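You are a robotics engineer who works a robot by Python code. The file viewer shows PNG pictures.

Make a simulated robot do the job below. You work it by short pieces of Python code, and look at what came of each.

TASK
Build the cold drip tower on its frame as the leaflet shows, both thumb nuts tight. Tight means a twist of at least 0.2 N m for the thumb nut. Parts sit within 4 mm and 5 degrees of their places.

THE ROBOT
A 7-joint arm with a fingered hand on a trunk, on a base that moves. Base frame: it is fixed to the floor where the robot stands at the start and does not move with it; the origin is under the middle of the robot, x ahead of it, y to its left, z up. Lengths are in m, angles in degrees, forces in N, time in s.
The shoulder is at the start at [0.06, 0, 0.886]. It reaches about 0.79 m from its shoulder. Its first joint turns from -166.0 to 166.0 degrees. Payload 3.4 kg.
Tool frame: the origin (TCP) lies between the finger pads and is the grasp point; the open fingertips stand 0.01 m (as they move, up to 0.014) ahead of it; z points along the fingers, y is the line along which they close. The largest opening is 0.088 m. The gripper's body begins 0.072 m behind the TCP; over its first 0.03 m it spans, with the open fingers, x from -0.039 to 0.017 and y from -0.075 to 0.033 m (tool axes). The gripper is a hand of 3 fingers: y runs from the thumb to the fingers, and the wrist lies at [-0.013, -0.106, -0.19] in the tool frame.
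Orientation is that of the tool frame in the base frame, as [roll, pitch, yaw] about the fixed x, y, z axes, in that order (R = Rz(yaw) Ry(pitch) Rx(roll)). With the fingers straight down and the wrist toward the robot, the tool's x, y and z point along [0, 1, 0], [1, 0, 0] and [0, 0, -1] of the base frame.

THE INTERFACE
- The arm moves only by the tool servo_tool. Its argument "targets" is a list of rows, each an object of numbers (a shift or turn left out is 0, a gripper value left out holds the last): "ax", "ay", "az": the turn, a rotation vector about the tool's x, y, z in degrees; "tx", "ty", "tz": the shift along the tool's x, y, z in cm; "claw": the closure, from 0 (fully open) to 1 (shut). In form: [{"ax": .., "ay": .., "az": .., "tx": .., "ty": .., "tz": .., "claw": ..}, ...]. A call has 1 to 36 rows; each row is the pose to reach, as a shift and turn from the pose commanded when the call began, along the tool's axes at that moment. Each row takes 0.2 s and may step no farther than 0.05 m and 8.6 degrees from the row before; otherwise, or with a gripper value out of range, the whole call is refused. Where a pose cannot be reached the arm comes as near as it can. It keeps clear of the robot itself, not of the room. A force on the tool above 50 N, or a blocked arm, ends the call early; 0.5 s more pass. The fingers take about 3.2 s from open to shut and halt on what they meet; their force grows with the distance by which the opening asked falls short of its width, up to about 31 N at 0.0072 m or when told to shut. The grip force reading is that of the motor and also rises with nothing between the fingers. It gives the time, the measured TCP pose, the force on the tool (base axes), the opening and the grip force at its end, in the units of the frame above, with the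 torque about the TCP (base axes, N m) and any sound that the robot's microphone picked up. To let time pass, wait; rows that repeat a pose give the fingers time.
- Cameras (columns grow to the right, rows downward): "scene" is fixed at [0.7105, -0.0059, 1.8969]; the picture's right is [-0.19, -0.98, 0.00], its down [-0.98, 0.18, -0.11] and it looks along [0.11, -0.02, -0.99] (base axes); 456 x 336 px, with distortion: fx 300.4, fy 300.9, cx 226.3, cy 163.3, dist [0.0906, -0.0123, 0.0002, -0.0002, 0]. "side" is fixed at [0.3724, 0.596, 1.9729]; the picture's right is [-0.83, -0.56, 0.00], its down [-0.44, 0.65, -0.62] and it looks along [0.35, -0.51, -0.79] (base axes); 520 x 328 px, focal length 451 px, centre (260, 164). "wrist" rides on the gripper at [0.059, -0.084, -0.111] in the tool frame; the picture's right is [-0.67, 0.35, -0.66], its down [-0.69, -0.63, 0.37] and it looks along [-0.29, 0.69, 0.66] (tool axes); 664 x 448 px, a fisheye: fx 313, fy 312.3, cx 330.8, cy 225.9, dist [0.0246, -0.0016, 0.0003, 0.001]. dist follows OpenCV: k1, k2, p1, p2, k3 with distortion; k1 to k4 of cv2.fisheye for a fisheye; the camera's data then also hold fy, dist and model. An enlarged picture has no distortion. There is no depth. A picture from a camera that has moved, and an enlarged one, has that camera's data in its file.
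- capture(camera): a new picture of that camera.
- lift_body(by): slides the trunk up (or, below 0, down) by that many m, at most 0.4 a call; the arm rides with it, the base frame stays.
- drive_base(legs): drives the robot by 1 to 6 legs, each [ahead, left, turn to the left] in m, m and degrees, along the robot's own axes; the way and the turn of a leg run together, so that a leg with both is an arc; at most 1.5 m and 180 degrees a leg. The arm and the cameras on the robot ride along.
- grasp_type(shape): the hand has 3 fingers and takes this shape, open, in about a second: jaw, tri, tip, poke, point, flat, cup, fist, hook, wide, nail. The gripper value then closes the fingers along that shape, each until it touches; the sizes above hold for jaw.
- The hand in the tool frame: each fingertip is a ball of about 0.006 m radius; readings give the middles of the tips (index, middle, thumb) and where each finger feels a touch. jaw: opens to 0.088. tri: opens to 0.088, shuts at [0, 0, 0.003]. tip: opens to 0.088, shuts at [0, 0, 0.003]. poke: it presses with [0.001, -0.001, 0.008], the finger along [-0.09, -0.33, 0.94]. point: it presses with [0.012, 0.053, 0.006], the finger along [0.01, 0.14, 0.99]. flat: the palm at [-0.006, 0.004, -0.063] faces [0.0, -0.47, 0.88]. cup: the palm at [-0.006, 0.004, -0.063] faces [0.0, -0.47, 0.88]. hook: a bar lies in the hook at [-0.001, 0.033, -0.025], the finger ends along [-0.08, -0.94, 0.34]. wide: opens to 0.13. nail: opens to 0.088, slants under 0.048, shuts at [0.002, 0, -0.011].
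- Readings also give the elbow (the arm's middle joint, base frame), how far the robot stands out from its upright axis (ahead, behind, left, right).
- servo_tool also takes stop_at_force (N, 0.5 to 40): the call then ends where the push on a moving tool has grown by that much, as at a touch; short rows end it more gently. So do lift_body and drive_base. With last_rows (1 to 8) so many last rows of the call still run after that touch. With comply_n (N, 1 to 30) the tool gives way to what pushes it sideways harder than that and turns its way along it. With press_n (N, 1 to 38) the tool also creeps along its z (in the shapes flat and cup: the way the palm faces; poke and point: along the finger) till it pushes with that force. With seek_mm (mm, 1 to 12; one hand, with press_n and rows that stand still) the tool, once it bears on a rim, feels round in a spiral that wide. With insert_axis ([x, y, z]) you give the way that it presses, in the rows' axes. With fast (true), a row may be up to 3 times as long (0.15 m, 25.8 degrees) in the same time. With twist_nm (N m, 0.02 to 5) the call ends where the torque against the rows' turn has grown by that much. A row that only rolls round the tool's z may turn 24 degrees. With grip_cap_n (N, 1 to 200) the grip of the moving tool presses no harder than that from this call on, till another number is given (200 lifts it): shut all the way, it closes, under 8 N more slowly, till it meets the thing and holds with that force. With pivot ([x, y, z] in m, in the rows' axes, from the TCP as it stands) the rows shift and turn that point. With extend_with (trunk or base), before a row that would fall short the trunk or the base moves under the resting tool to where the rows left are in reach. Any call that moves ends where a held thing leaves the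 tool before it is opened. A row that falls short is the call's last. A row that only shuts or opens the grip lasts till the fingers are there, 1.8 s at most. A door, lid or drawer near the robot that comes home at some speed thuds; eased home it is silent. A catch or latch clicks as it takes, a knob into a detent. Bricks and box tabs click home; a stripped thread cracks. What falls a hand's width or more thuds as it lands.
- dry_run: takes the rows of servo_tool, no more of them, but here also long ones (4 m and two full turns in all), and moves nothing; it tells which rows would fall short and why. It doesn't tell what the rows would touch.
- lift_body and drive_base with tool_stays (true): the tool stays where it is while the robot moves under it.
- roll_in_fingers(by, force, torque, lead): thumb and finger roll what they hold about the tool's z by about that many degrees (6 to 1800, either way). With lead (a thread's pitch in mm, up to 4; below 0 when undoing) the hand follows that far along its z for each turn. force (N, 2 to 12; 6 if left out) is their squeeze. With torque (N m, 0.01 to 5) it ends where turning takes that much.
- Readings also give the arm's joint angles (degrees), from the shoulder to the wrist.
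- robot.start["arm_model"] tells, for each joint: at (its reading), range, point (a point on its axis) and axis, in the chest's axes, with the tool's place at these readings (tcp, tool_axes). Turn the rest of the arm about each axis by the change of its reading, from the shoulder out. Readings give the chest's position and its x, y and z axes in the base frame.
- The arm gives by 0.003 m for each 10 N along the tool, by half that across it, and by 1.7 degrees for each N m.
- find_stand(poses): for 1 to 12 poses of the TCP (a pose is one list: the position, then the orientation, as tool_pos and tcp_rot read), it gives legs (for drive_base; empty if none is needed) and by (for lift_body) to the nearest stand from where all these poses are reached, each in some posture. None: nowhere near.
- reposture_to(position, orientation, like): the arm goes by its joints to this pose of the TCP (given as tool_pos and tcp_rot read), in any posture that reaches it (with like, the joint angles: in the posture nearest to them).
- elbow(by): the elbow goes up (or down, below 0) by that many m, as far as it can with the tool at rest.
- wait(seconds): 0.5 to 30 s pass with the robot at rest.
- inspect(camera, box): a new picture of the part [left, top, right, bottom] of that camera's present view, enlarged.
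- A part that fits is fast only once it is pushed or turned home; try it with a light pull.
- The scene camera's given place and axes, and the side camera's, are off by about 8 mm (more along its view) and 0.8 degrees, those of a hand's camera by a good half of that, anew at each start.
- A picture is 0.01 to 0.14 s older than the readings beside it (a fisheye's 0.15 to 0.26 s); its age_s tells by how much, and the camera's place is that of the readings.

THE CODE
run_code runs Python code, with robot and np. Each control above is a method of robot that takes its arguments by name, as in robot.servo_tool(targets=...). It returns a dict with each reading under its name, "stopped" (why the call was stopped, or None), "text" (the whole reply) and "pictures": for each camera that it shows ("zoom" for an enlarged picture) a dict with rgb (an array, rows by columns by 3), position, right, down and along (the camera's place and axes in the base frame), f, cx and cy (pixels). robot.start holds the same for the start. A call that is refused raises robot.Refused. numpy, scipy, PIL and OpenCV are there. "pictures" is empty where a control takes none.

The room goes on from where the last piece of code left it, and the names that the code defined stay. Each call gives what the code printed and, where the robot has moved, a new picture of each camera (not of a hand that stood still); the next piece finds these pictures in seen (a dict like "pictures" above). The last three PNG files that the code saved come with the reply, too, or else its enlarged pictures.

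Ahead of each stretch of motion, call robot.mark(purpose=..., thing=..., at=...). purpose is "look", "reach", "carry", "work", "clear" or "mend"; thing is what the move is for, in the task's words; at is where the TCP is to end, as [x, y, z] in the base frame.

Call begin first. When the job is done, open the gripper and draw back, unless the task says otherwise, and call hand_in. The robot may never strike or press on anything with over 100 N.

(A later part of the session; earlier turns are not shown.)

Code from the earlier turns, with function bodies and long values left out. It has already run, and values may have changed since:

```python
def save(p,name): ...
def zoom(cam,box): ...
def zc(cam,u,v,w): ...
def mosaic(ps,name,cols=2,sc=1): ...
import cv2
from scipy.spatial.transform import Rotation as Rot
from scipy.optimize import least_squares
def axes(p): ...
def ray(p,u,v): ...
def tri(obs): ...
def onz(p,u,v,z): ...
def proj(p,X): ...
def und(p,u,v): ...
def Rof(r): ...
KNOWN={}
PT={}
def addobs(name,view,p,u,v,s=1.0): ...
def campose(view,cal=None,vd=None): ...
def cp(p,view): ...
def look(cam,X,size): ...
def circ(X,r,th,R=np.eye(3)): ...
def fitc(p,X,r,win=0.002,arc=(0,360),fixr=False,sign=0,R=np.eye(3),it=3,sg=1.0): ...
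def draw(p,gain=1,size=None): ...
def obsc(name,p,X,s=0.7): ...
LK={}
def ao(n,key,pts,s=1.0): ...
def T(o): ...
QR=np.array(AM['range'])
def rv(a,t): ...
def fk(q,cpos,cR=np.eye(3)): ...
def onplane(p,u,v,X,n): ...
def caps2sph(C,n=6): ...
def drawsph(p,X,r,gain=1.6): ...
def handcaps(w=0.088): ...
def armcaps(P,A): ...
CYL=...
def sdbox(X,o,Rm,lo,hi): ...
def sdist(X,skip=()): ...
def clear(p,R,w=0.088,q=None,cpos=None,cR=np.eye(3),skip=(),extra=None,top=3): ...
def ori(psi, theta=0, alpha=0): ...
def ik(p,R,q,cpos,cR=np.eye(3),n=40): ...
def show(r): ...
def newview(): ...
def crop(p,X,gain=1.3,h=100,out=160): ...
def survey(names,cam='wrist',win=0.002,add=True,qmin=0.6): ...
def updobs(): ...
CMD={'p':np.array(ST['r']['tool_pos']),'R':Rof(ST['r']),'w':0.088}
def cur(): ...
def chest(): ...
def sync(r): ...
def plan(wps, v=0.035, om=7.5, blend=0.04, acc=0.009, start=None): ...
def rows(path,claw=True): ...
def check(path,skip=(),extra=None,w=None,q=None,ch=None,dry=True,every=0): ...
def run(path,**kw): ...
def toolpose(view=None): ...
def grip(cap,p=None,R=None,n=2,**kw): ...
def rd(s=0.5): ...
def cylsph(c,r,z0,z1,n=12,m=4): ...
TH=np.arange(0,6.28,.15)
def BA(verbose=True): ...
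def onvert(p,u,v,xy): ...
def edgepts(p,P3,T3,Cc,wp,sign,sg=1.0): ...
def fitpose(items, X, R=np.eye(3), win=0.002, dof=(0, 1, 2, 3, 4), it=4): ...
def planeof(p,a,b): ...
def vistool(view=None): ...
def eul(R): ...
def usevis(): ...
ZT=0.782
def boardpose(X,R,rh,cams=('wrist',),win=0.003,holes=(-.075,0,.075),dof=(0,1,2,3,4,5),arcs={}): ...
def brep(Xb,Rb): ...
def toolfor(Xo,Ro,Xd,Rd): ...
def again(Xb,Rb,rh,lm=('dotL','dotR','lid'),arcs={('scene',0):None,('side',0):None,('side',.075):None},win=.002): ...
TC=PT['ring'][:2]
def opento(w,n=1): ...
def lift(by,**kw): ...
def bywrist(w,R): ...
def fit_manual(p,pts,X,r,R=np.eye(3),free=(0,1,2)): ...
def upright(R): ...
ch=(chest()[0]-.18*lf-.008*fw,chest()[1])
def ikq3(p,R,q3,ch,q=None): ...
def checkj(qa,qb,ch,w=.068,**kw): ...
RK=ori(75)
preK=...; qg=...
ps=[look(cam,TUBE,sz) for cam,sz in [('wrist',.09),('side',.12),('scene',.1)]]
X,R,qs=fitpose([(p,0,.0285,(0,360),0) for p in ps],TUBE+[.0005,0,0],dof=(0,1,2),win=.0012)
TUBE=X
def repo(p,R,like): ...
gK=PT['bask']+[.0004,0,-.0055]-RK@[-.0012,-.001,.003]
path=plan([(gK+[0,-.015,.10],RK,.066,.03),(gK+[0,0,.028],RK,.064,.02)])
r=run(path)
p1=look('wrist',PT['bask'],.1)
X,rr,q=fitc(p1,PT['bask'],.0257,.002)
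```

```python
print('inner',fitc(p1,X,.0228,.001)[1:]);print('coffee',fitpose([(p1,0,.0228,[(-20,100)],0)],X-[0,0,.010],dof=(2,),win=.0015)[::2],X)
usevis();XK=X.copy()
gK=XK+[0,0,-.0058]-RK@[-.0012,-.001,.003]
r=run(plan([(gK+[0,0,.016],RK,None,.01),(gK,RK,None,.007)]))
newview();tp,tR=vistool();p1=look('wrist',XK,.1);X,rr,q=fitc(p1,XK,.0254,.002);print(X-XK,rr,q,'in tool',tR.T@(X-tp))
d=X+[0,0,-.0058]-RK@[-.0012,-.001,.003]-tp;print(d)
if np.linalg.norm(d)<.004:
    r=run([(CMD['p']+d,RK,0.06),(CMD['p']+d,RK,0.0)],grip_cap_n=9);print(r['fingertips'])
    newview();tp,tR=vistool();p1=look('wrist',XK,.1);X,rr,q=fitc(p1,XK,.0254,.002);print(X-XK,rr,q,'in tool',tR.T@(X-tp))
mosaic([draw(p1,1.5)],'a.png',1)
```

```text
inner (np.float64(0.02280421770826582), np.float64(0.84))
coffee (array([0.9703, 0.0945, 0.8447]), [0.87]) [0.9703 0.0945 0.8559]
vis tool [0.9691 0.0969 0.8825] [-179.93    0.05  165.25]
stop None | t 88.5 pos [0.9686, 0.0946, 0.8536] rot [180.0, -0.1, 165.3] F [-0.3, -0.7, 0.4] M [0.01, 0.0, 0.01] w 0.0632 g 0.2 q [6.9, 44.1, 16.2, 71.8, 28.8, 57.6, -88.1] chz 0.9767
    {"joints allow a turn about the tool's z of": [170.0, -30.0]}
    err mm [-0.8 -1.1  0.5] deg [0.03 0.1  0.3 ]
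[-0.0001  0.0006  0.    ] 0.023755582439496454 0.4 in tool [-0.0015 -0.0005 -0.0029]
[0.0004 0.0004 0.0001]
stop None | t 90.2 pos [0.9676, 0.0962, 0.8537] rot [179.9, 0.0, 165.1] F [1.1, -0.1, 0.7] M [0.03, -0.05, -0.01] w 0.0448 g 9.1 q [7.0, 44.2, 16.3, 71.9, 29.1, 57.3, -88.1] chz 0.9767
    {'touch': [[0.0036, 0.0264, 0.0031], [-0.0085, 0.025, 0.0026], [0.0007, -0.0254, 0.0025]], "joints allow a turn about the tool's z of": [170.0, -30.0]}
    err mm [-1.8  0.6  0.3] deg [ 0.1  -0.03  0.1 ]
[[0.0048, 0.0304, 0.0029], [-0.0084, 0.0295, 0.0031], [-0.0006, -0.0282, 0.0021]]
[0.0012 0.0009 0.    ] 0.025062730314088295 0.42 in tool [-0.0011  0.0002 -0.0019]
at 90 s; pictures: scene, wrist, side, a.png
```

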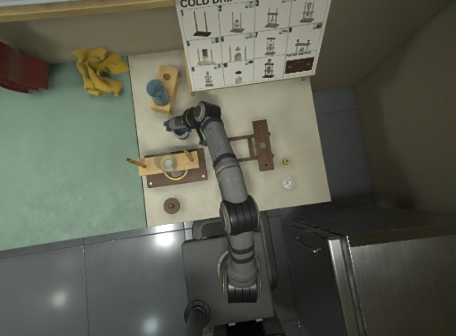

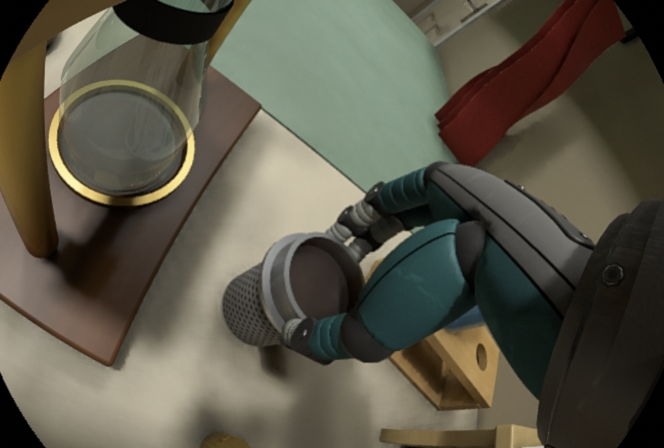

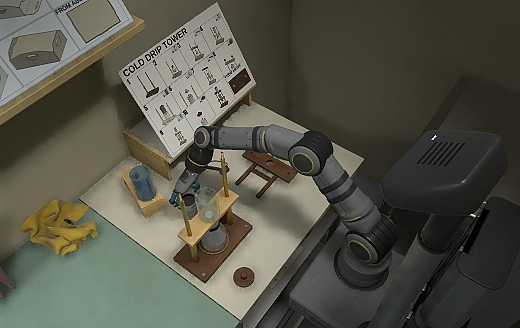

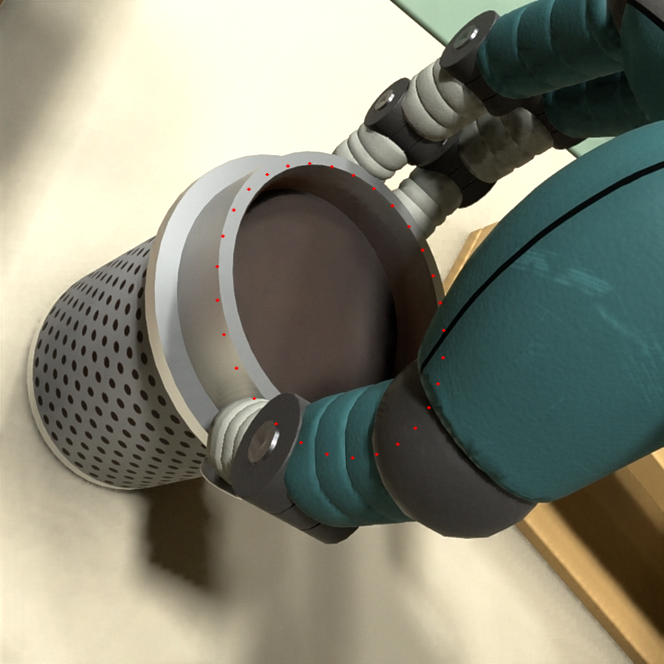

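```python
X,R,qs=fitpose([(p1,0,.0228,[(0,230)],1)],XK+[0,.002,0],dof=(0,1,2));print(X,qs)
Xb_,_,qs=fitpose([(p1,0,.0244,[(150,290)],0)],X-[0,0,.072],dof=(0,1,2));print(Xb_-X,qs)
Xb_,_,qs=fitpose([(p1,0,.0244,[(150,290)],0)],X-[0,0,.072],dof=(2,));print(Xb_-X,qs);ZB=(Xb_-X)[2]
OX,OR=tR.T@(X-tp),tR.T;print(OX)
CYL.pop('bask',None);heldK=cylsph(OX[:2],.029,.01,.072)
RP=ori(5);end=np.r_[TUBE[:2],TUBE[2]+.008+.074]-RP@OX
robot.mark(purpose='carry',thing='coffee basket',at=[float(end[0]),float(end[1]),1.045])
p=CMD['p']
path=plan([(p+[0,0,.05],RK,None,.018),([.975,.09,1.06],ori(62),None,.028),([.94,.125,1.14],ori(35),None,.028),([*end[:2],1.14],RP,None,.022),(end,RP,None,.01)],blend=.04,acc=.006)
check(path,extra=heldK,w=.045)
r=run(path)
def baskfit(X0,R0_,foot=True):
    ps=[look(cam,X0-[0,0,z],sz) for cam,sz,z in [('wrist',.11,.025),('side',.17,.05),('scene',.12,.05)]]
    its=[(ps[0],0,.0228,[(-70,160)],1),(ps[1],0,.0228,[(0,120)],1)]
    if foot: its+=[(ps[0],ZB,.0244,[(80,220)],0),(ps[1],ZB,.0244,[(70,200)],0)]
    X,R,qs=fitpose(its,X0,R0_,.0015);print('basket',X,'tilt',np.degrees(R[:2,2]),'foot-tube',(X+ZB*R[:,2]-TUBE)*1000,qs)
    mosaic([draw(p,1.3,700) for p in ps],'b.png',2);return X,R
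newview();survey(['blue','nutA','dotL','dotR','db_mid','db_near'],win=.003);BA(False);usevis();tp,tR=vistool()
X,R=baskfit(tp+tR@OX,np.eye(3))
```

```text
[0.9711 0.097  0.8568] [0.95]
[-0.0004 -0.0007 -0.0697] [0.94]
[ 0.      0.     -0.0714] [0.74]
[-0.0002  0.0017 -0.0028]
rows 26 ikerr 0.0 qend [-22.  -5.   6.  90. -13.  61.  23.] [(4.4, 'table', 'held', 0), (7.9, 'tube2', 'held', 25), (16.3, 'shelf1', 'cam', 0), (21.7, 'postR', 'cam', 8), (40.6, 'postL', 'held', 22)]
dry: every row is in reach
stop None | t 96.1 pos [0.8437, 0.1422, 1.1122] rot [-179.9, -0.1, 95.2] F [0.2, 0.0, -0.3] M [-0.01, 0.01, 0.01] w 0.0438 g 9.2 q [-18.8, -5.4, 8.4, 90.1, -12.3, 60.8, 22.4] chz 0.9767
    {'touch': [[0.0042, 0.0247, 0.0056], [-0.0094, 0.0253, 0.0025], [0.0002, -0.0245, 0.0033]], "joints allow a turn about the tool's z of": [80.0, -110.0]}
    err mm [ 0.7  0.3 -0.4] deg [0.09 0.11 0.2 ]
blue [ 1.2 -1.2] 29.57 0.9  | nutA [-0.  -0.4] 3.87 0.38 REJ | dotL [ 0.6 -1.5] 4.08 1.0  | dotR [ 0.8 -2. ] 4.06 1.0  | db_mid out
db_near out

rms 0.38 bad []
vis tool [0.8434 0.1411 1.1125] [-179.84   -0.21   95.16]
basket [0.8448 0.1406 1.1148] tilt [0.5897 1.1061] foot-tube [-0.6266 -2.6739 10.1082] [0.9, 0.97, 0.57, 0.7]
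at 96 s; pictures: scene, wrist, side, b.png
```

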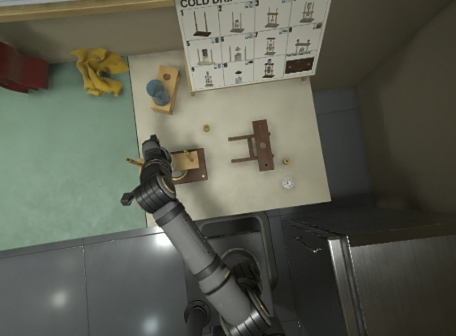

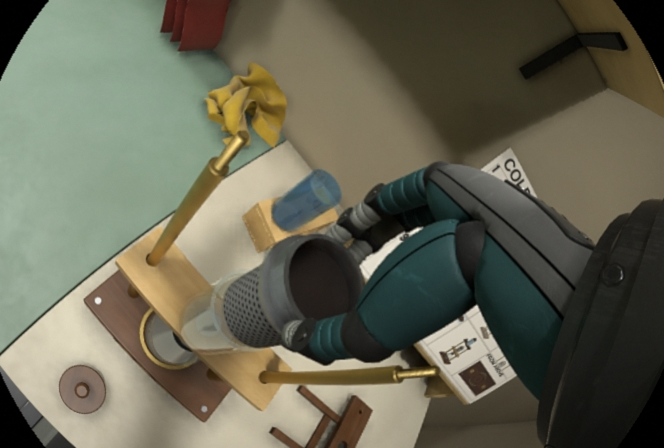

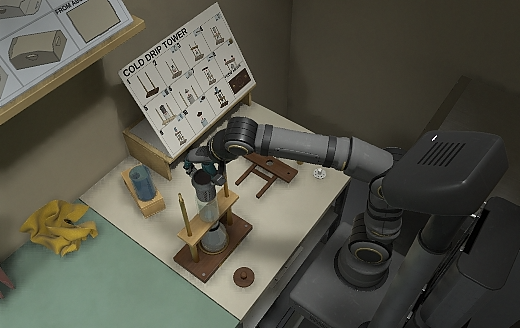

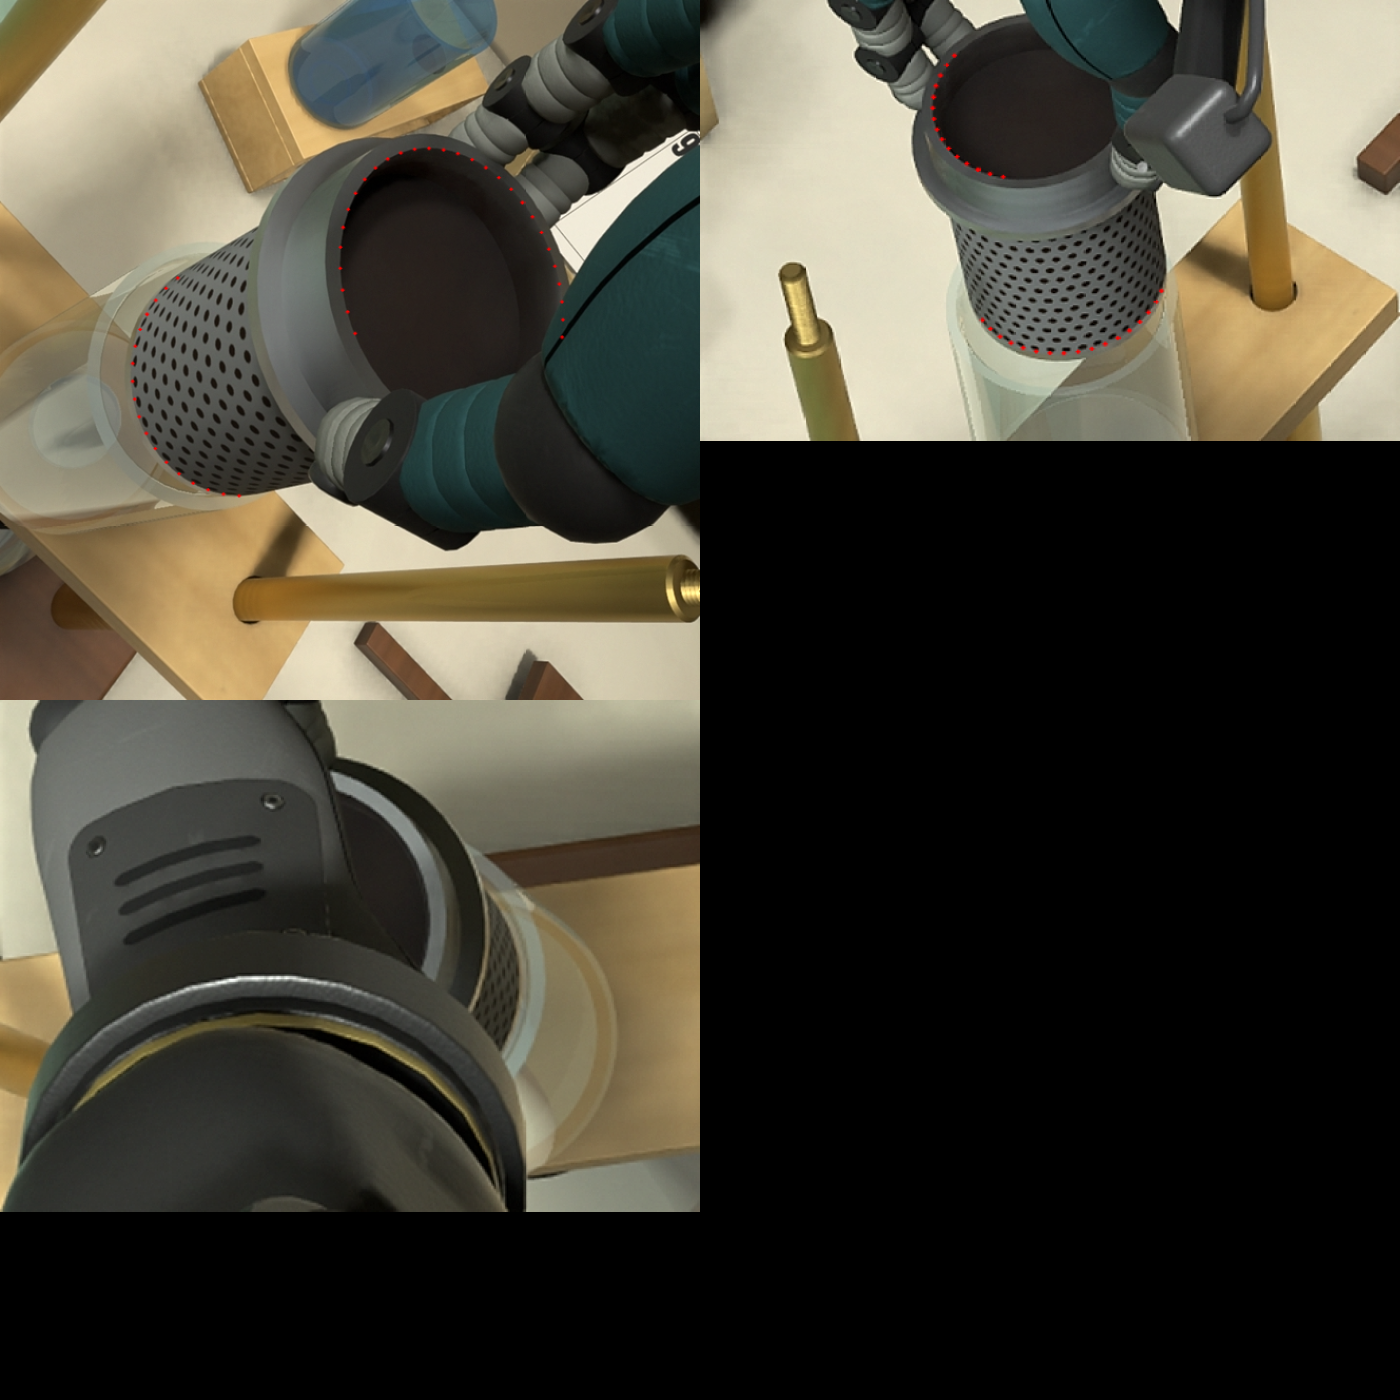

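```python
PT['tub2']=TUBE.copy();KNOWN['tub2']=(TUBE.copy(),.0002)
p1=look('wrist',TUBE,.08);Xt,rr,q=fitc(p1,TUBE,.0285,.0012,arc=[(25,55),(110,220)],fixr=True,sign=-1);print(Xt-TUBE,q)
Xf=X+ZB*R[:,2]
ps=[look(cam,Xf,sz) for cam,sz in [('wrist',.08),('side',.11),('scene',.09)]]
for zz in (0,.002):
    Xf2,_,qs=fitpose([(ps[0],0,.0244,[(70,220)],1),(ps[1],0,.0244,[(60,210)],1),(ps[2],0,.0244,[(-125,-65)],1)],Xf+[0,0,zz],R,.0015,dof=(0,1,2));print((Xf2-TUBE)*1000,qs)
mosaic([draw(p,1.4,600) for p in [p1]+ps],'b.png',2)
```

```text
[ 0.0004 -0.0004  0.    ] 0.5
[-1.7853 -1.6715 13.0526] [0.71, 0.55, 1.0]
[-1.7901 -1.6686 13.0668] [0.71, 0.55, 1.0]
at 96 s; pictures: b.png
```

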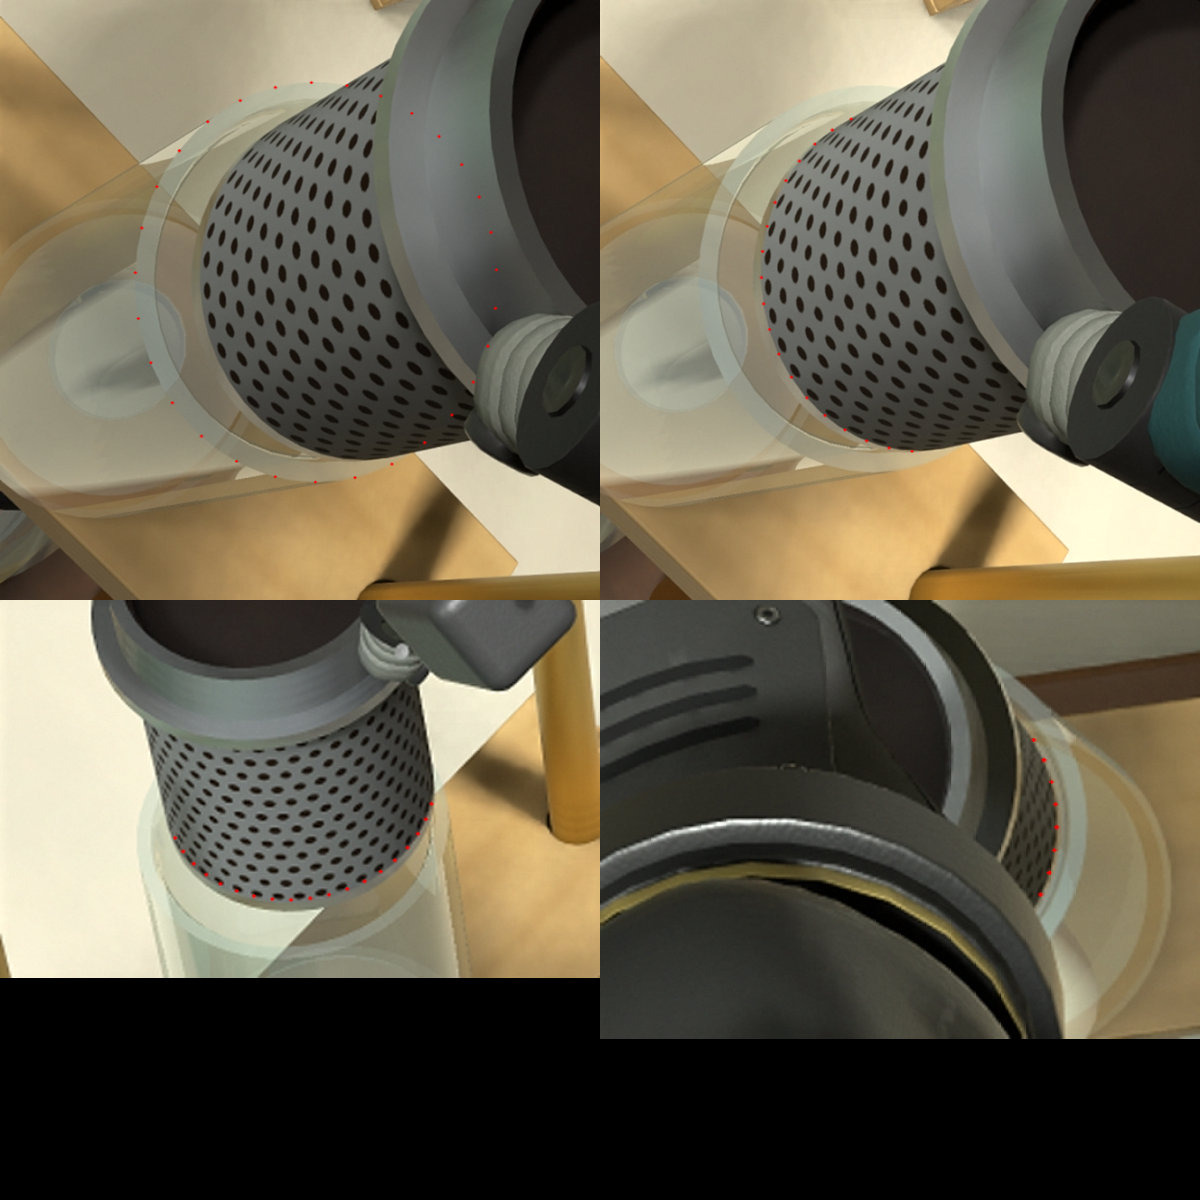

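```python
Rk=Rot.from_rotvec([-.55,1.1,0],degrees=True).as_matrix()
p1_,R1_=toolfor(Xf2,Rk,TUBE+[0,0,.008],np.eye(3))
path=plan([(p1_,R1_,None,.003),(p1_-[0,0,.012],R1_,None,.003),(p1_-[0,0,.055],R1_,None,.005),(p1_-[0,0,.069],R1_,None,.0025)],blend=.001)
r=run(path,stop_at_force=4.5)
newview();survey(['blue','nutA','dotL','dotR','db_mid','db_near'],win=.003);BA(False);usevis();tp,tR=vistool()
X,R=baskfit(tp+tR@OX,np.eye(3))
```

```text
stop stopped in row 21: the force on the tool changed by as much as was asked; the commanded pose now lies on the row's line, as far along as the tool got | t 100.8 pos [0.8428, 0.1424, 1.045] rot [179.0, -0.3, 95.2] F [0.6, -0.1, -0.7] M [0.01, 0.02, -0.01] w 0.0447 g 9.2 q [-18.3, -7.5, 8.9, 105.0, -14.6, 47.1, 26.5] chz 0.9773
    {'touch': [[0.0051, 0.0268, 0.0047], [-0.0077, 0.0248, 0.002], [0.0006, -0.0244, 0.0019]], "joints allow a turn about the tool's z of": [100.0, -130.0], 'stopped in row 21': "the force on the tool changed by as much as was asked; the commanded pose now lies on the row's line, as far along as the tool got"}
    err mm [-1.1  0.3  6.6] deg [-0.36 -0.05  0.03]
blue [ 2.1 -0.5] 28.19 0.56 REJ | nutA [0.1 0.7] 1.15 0.72 REJ | dotL [ 0.4 -0.2] 4.07 1.0  | dotR [ 0.5 -0.5] 4.06 1.0  | db_mid out
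db_near out

rms 0.38 bad []
vis tool [0.8445 0.1415 1.0448] [178.92  -0.34  95.02]
basket [0.8454 0.1414 1.0485] tilt [-0.4085  0.3993] foot-tube [  1.2263  -0.9827 -56.2026] [0.86, 1.0, 0.83, 0.64]
at 101 s; pictures: scene, wrist, side, b.png
```

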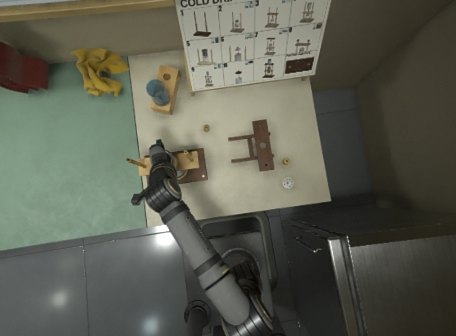

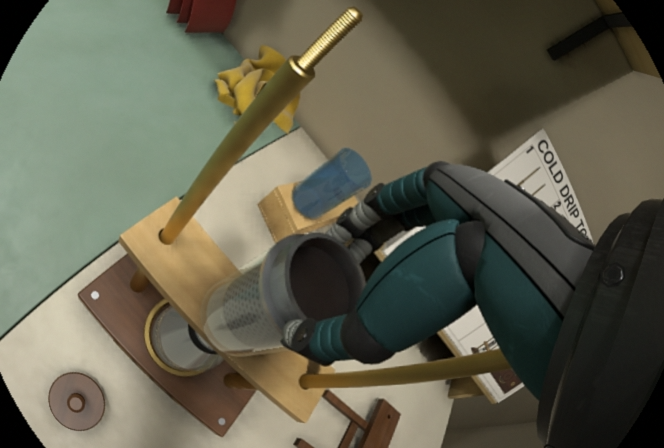

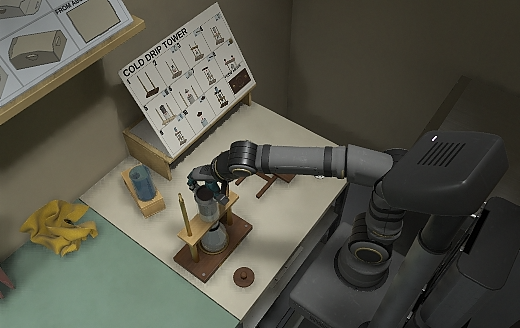

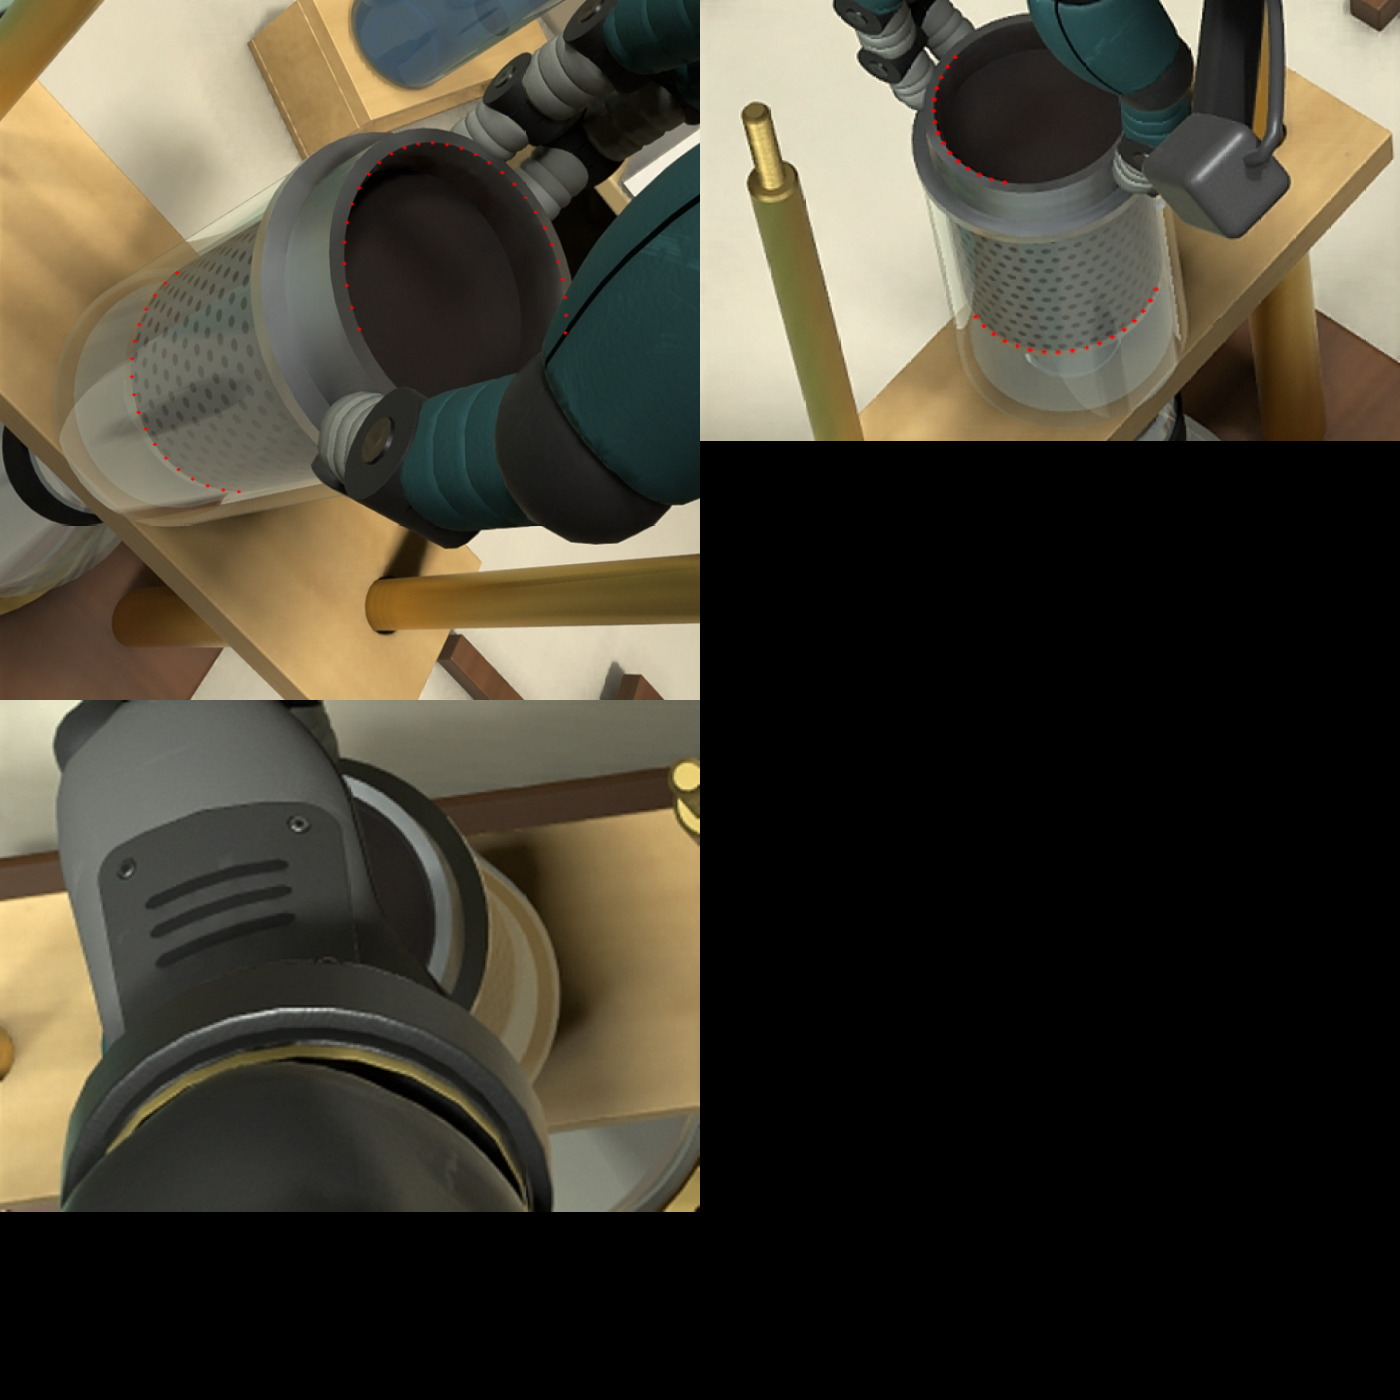

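```python
BK=X.copy();CYL['tube2']=(TUBE[:2],.03,.948,1.037);CYL['bask2']=(BK[:2],.0255,1.03,BK[2])
pk=[cp(LK['disc',c],v) for c,v in [('scene','scene'),('side','side'),('wrist','w0')]]
print(PT['disc'],fitc(pk[0],[*PT['disc'][:2],ZT+.004],.0212,.002))
RDi=ori(15);gD=PT['disc']-[0,0,.006]-RDi@[-.002,0,.003]
robot.mark(purpose='clear',thing='coffee basket',at=[0.83,0.14,1.08])
r=opento(.062)
robot.mark(purpose='reach',thing='drip disc',at=[float(x) for x in gD])
p=CMD['p']
path=plan([(p+[0,0,.04],ori(5),None,.018),([.755,.125,1.09],ori(5),.055),([.715,-.03,1.02],ori(10),.042),(gD+[0,0,.09],RDi,.034),(gD+[0,0,.03],RDi,.03,.018)],blend=.05)
check(path,every=4)
```

```text
[ 0.7142 -0.256   0.8056] (array([ 0.7143, -0.2561,  0.786 ]), np.float64(0.021014034761095618), np.float64(0.81))
stop None | t 102.0 pos [0.8434, 0.1411, 1.0449] rot [179.0, -0.3, 95.2] F [0.4, -0.1, -0.7] M [0.02, -0.02, 0.0] w 0.0616 g 0.1 q [-18.3, -7.6, 8.9, 105.2, -14.5, 47.0, 26.4] chz 0.9774
    {'mean force': [-0.11, 0.07, 0.36], "joints allow a turn about the tool's z of": [100.0, -130.0]}
    0 [0.845 0.142 1.049] [-18.  -7.   9. 104. -15.  48.  27.]
    4 [0.795 0.132 1.088] [-19. -17.   9. 105. -12.  57.  25.]
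    8 [0.731 0.032 1.048] [-21. -39.  -7. 128.  -8.  54.   7.]
    12 [ 0.715 -0.088  0.987] [-22. -46. -34. 137. -13.  48. -19.]
    16 [ 0.714 -0.205  0.92 ] [-35. -44. -70. 130. -17.  43. -44.]
    20 [ 0.714 -0.254  0.859] [-48. -47. -91. 125. -21.  38. -53.]
rows 24 ikerr 0.0 qend [-51. -48. -96. 126. -23.  34. -54.] [(4.1, 'bask2', 'i1', 0), (4.3, 'tube2', 't1', 0), (37.3, 'postR', 'palm2', 0), (43.1, 'table', 't1', 23), (49.0, 'postL', 'palm1', 0)]
dry: every row is in reach
at 102 s; pictures: scene, wrist, side
```

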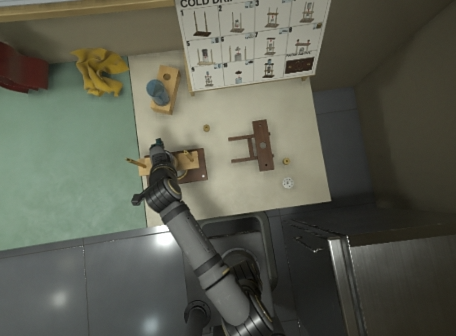

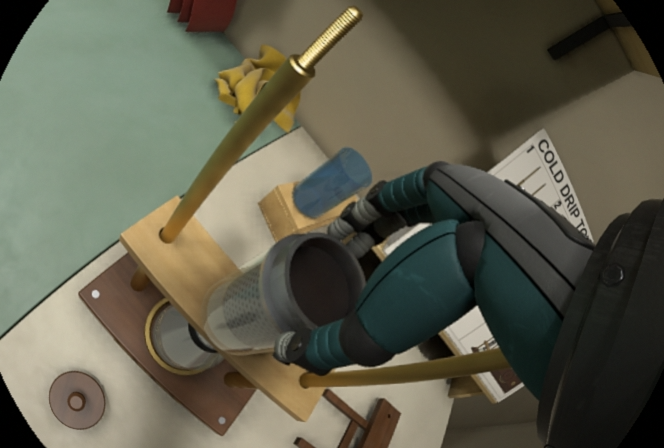

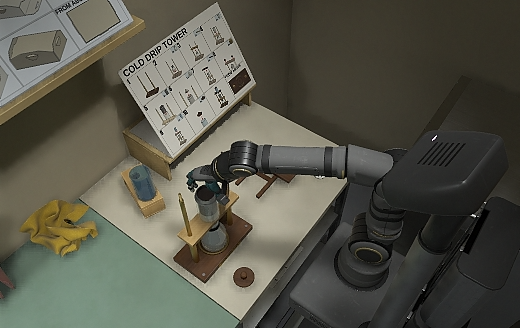

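```python
RDi=ori(20);gD=PT['disc']-[0,0,.006]-RDi@[-.002,0,.003]
path=plan([(p+[0,0,.04],ori(5),None,.018),([.865,.135,1.17],ori(5),.055),([.89,0,1.175],ori(8),.045),([.83,-.2,1.0],ori(15),.038),(gD+[.01,0,.09],RDi,.033),(gD+[0,0,.03],RDi,.03,.018)],blend=.06)
q=check(path,every=4)
check(plan([(gD+[.0,0,.07],RDi,None),([.83,-.2,1.0],ori(15),None),([.87,0,1.18],ori(8),None),([.845,.142,1.18],ori(5),None),([.845,.142,1.06],ori(5),None)],start=path[-1]),q=q,dry=False,every=6)
```

```text
0 [0.845 0.142 1.049] [-18.  -7.   9. 104. -15.  48.  27.]
    4 [0.854 0.138 1.125] [-18.  -3.   8.  85. -12.  63.  21.]
    8 [0.883 0.035 1.172] [-8.  1. -1. 72.  2. 70. -3.]
    12 [ 0.866 -0.079  1.106] [  2.  -4. -12.  90.  17.  61. -31.]
    16 [ 0.834 -0.178  1.018] [ 10.  -0. -23. 102.  33.  57. -63.]
    20 [ 0.757 -0.237  0.927] [ 19.   3. -31. 116.  45.  57. -95.]
    24 [ 0.718 -0.254  0.859] [  25.   11.  -34.  122.   54.   56. -115.]
rows 28 ikerr 0.0 qend [  26.   15.  -33.  124.   59.   55. -122.] [(4.1, 'bask2', 'i1', 0), (4.3, 'tube2', 't1', 0), (31.3, 'postR', 't1', 7), (43.1, 'table', 't1', 27), (49.0, 'postL', 'palm1', 0)]
dry: every row is in reach
    0 [ 0.714 -0.254  0.837] [  26.   14.  -33.  124.   58.   55. -121.]
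    6 [ 0.801 -0.214  0.968] [ 13.   2. -28. 109.  40.  56. -80.]
    12 [ 0.854 -0.079  1.109] [  1.  -6. -13.  92.  17.  62. -31.]
    18 [0.852 0.103 1.18 ] [-13.  -2.   7.  73.  -7.  72.  12.]
    24 [0.845 0.142 1.063] [-16.  -6.  11. 100. -14.  52.  25.]
rows 26 ikerr 0.0 qend [-16.  -6.  11. 101. -14.  51.  25.] [(2.0, 'bask2', 't1', 25), (13.5, 'tube2', 't1', 25), (38.8, 'postR', 't1', 17), (47.5, 'table', 't1', 0), (48.4, 'postL', 'palm1', 25)]
at 102 s; pictures: scene, wrist, side
```

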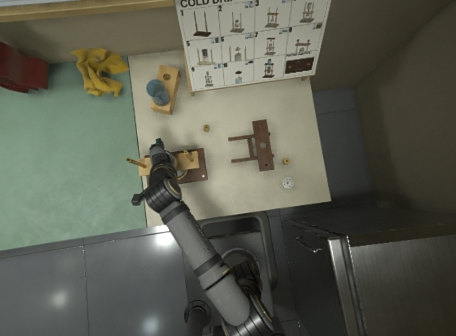

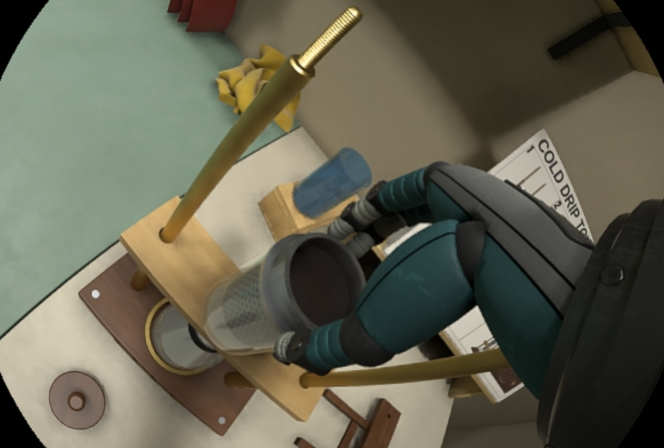

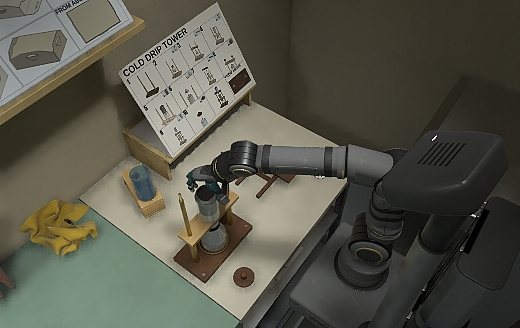

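```python
r=run(path);print(r['fingertips'])
newview();ims=survey(['dotL','dotR','db_mid','db_near','lid'],win=.003);BA(False);usevis()
p1=look('wrist',PT['disc']-[0,0,.012],.075);p1['ov']=[circ(PT['disc'],.005,TH[::2]),circ([*PT['disc'][:2],ZT+.004],.021,TH)]
ps=[look(cam,BK,sz) for cam,sz in [('side',.12),('scene',.1)]]
X,R,qs=fitpose([(p,0,.0228,(0,360),1) for p in ps],BK,dof=(0,1,2),win=.0015);print(X,qs);BK=X
mosaic([draw(p1,1.3,500)]+[draw(p,1.3,500) for p in ps],'b.png',3)
```

```text
stop None | t 108.4 pos [0.7124, -0.2551, 0.831] rot [179.8, -0.3, 110.0] F [0.2, -0.4, -0.9] M [-0.01, -0.04, 0.01] w 0.0305 g 0.1 q [27.7, 15.2, -32.0, 123.8, 59.3, 54.9, -122.0] chz 0.9771
    {"joints allow a turn about the tool's z of": [50.0, -160.0]}
    err mm [-1.1 -0.9 -1.6] deg [ 0.35 -0.09 -0.  ]
[[0.0047, 0.0204, 0.0024], [-0.0093, 0.0216, 0.0025], [0.0001, -0.0224, 0.0029]]
dotL out
dotR out
db_mid [-0.8 -1. ] 12.36 0.92  | db_near [-0.2 -1.3] 3.81 1.0  | lid out

rms 0.38 bad []
vis tool [ 0.7134 -0.2551  0.8294] [179.55  -0.26 109.93]
[0.8441 0.1411 1.0489] [0.81, 0.69]
at 108 s; pictures: scene, wrist, side, b.png
```

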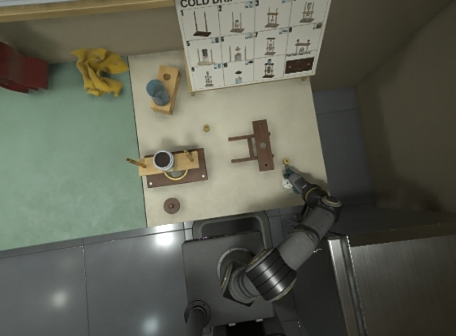

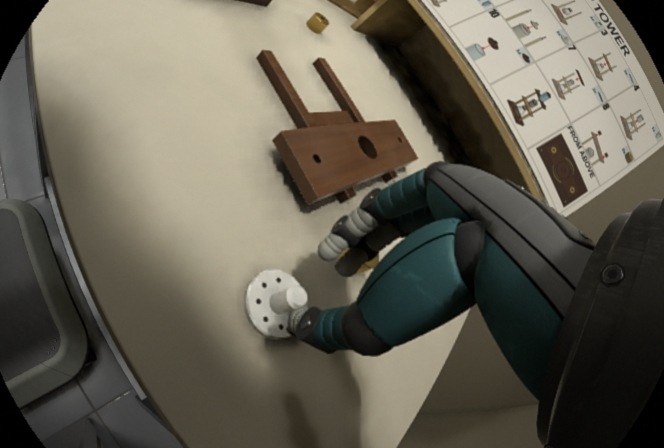

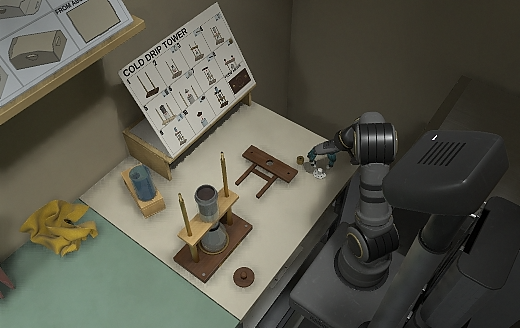

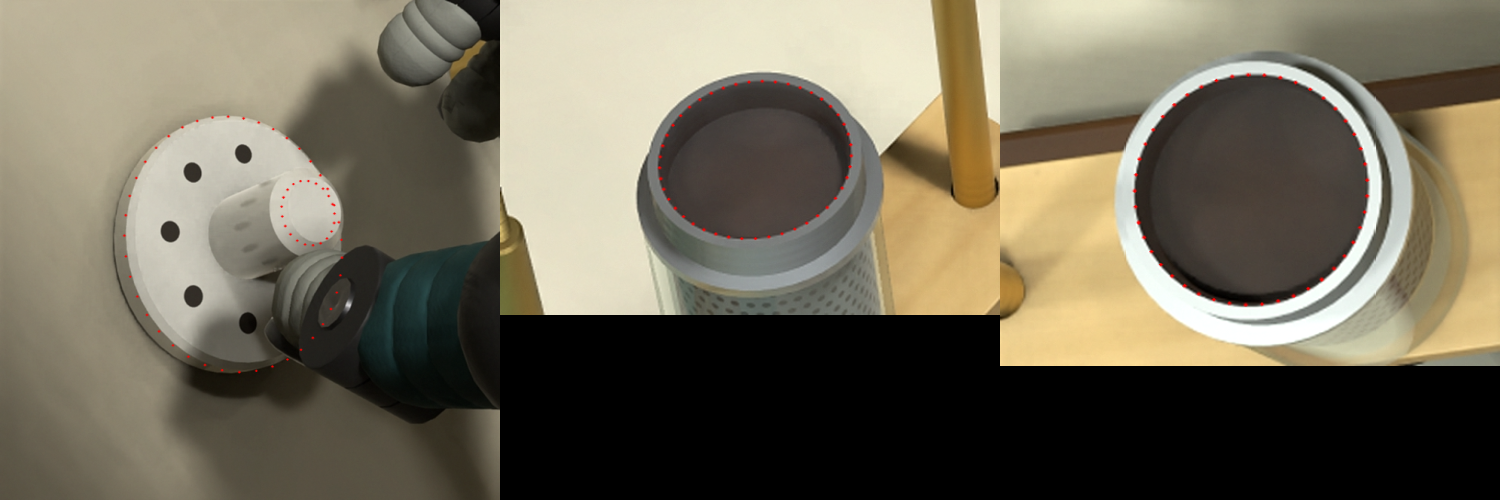

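```python
XD=PT['disc']+[0,-.0004,.0004]
gD=XD-[0,0,.0062]-RDi@[-.0018,-.001,.003]
r=run(plan([(gD+[0,0,.015],RDi,.026,.01),(gD,RDi,.024,.007)]))
r=grip(7,n=1)
newview();ims=survey(['db_mid','db_near'],win=.003);BA(False);usevis();tp,tR=vistool()
p1=look('wrist',XD-[0,0,.012],.075);p1['ov']=[circ(XD,.005,TH[::2]),circ([*XD[:2],ZT+.004],.021,TH)]
mosaic([draw(p1,1.3),draw(look('side',XD,.14),1.3,800)],'b.png',2)
```

```text
stop None | t 109.8 pos [0.7121, -0.2529, 0.8051] rot [-179.6, 0.0, 109.9] F [0.2, 0.3, -1.0] M [0.02, 0.03, 0.04] w 0.0252 g 0.0 q [28.8, 19.1, -30.4, 124.7, 63.5, 52.7, -126.9] chz 0.9771
    {"joints allow a turn about the tool's z of": [50.0, -160.0]}
    err mm [-2.6  1.7  2.4] deg [-0.14  0.38 -0.1 ]
stop None | t 111.7 pos [0.7122, -0.2529, 0.8051] rot [-179.6, 0.1, 109.9] F [0.4, 0.6, -0.8] M [-0.04, -0.01, 0.02] w 0.0048 g 5.4 q [28.8, 19.1, -30.4, 124.7, 63.5, 52.7, -126.9] chz 0.9771
    {'mean force': [-0.16, -0.21, 0.18], 'touch': [[0.0017, 0.0021, 0.003], [-0.0078, 0.0048, 0.0035], [-0.0016, -0.0059, 0.0017]], "joints allow a turn about the tool's z of": [50.0, -160.0]}
    err mm [-1.2  0.9  1.2] deg [-0.16  0.15 -0.05]
    tips [[0.0051, 0.0035, 0.0036], [-0.0103, 0.0099, 0.0036], [0.0008, -0.0098, 0.0027]]
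db_mid [2.  0.9] 12.5 0.92  | db_near [1.4 1. ] 3.83 1.0  | 
rms 0.38 bad []
vis tool [ 0.7134 -0.2534  0.8043] [-179.7     0.13  109.85]
at 112 s; pictures: scene, wrist, side, b.png
```

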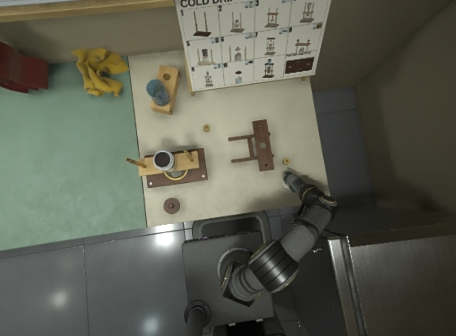

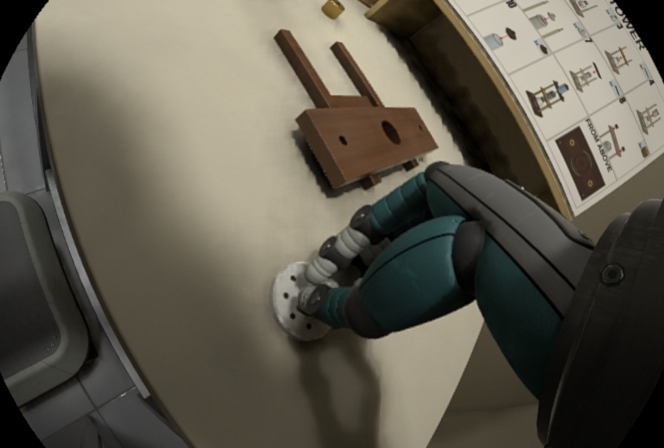

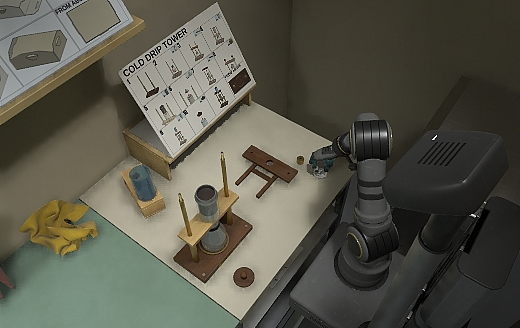

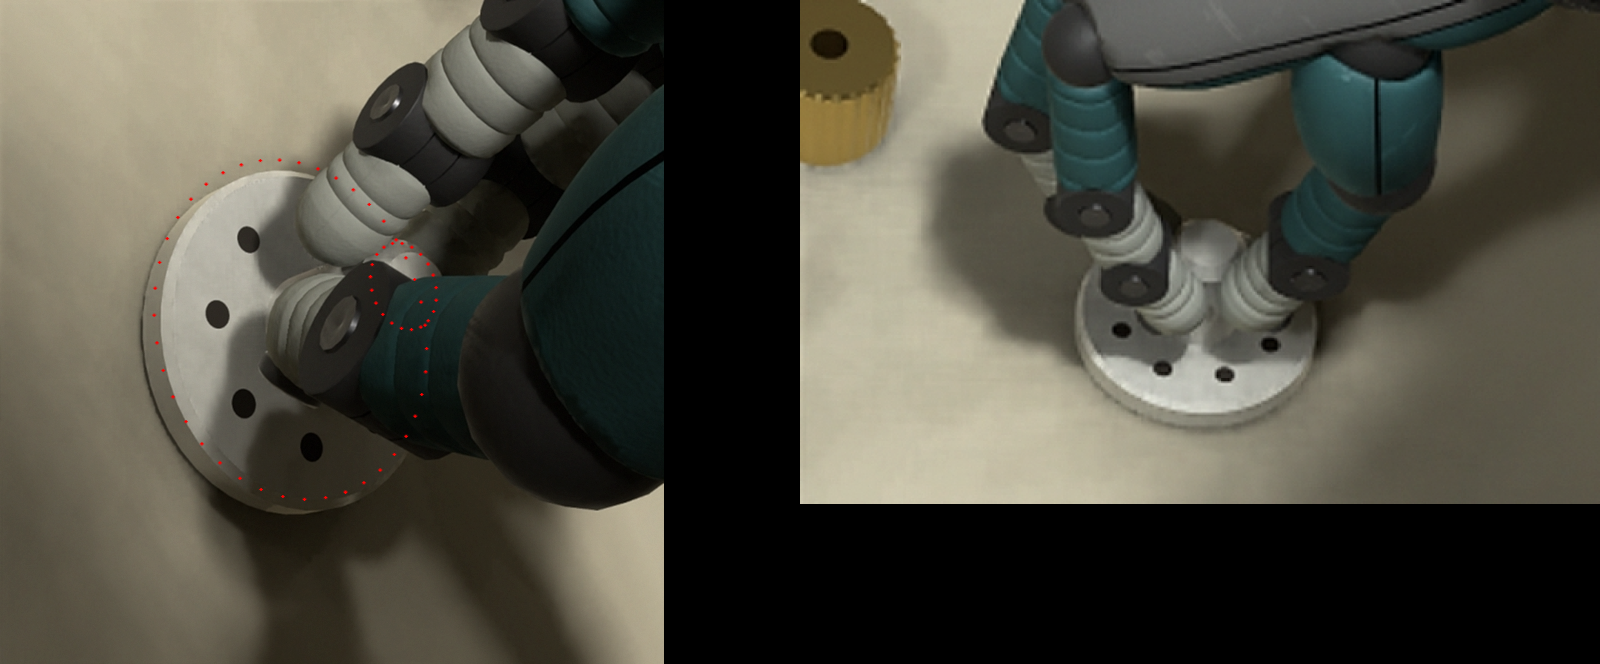

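```python
def discfit(X0,R0_=np.eye(3),cams=('wrist','side'),dof=(0,1,2,3,4),a0=None):
    # X0: centre of the disc's top face; the small holes lie on r=0.0141
    ps=[look(cam,X0,{'wrist':.06,'side':.09,'scene':.08}[cam]) for cam in cams];return ps
X0=np.r_[XD[:2],ZT+.005]
pA=look('wrist',X0,.06)
def blobs(p,thr=.55):
    g=cv2.GaussianBlur(np.asarray(p['rgb'],'float32').mean(2),(0,0),1.2);bg=cv2.morphologyEx(g,cv2.MORPH_CLOSE,cv2.getStructuringElement(cv2.MORPH_ELLIPSE,(45,45)))
    n,lab,st,ce=cv2.connectedComponentsWithStats((g<thr*bg).astype('uint8'))
    return np.array([ce[i] for i in range(1,n) if 450<st[i,4]<1200 and st[i,4]>.68*st[i,2]*st[i,3]])
def ncoord(p,uv): return (uv-[p['cx'],p['cy']])/p['f']
bA=blobs(pA);print(ncoord(pA,bA)*313)
robot.mark(purpose='carry',thing='drip disc',at=[float(BK[0]),float(BK[1]),1.06])
r=run(plan([(CMD['p']+[0,0,.03],None,None,.012)]));print(r['fingertips'])
newview();pB=look('wrist',X0+[0,0,.03],.06);bB=blobs(pB);print(ncoord(pB,bB)*313)
mosaic([draw(pA,1.3),draw(pB,1.3)],'b.png',2,.8)
```

```text
[[-37.8824  53.4311]
 [-45.4817  71.6969]
 [-39.0222  93.5629]
 [-22.454  104.2116]]
stop None | t 113.3 pos [0.7128, -0.2532, 0.8363] rot [-179.6, 0.1, 109.9] F [0.1, -0.6, -0.8] M [-0.02, 0.05, 0.0] w 0.0041 g 5.2 q [27.2, 13.8, -31.9, 123.9, 57.5, 54.3, -120.0] chz 0.9771
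    {'touch': [[-0.0004, 0.0023, 0.002], [-0.0091, 0.0053, 0.0038], [-0.0024, -0.0057, 0.0032]], "joints allow a turn about the tool's z of": [50.0, -160.0]}
    err mm [-0.6  0.2  2. ] deg [-0.    0.1   0.05]
[[0.0051, 0.0029, 0.0022], [-0.0103, 0.0099, 0.0036], [0.001, -0.0093, 0.0023]]
[[-36.428   52.1633]
 [-45.5462  68.4418]
 [-41.2803  90.8905]
 [-10.3491 100.4668]
 [-26.1444 104.3041]]
at 113 s; pictures: scene, wrist, side, b.png
```

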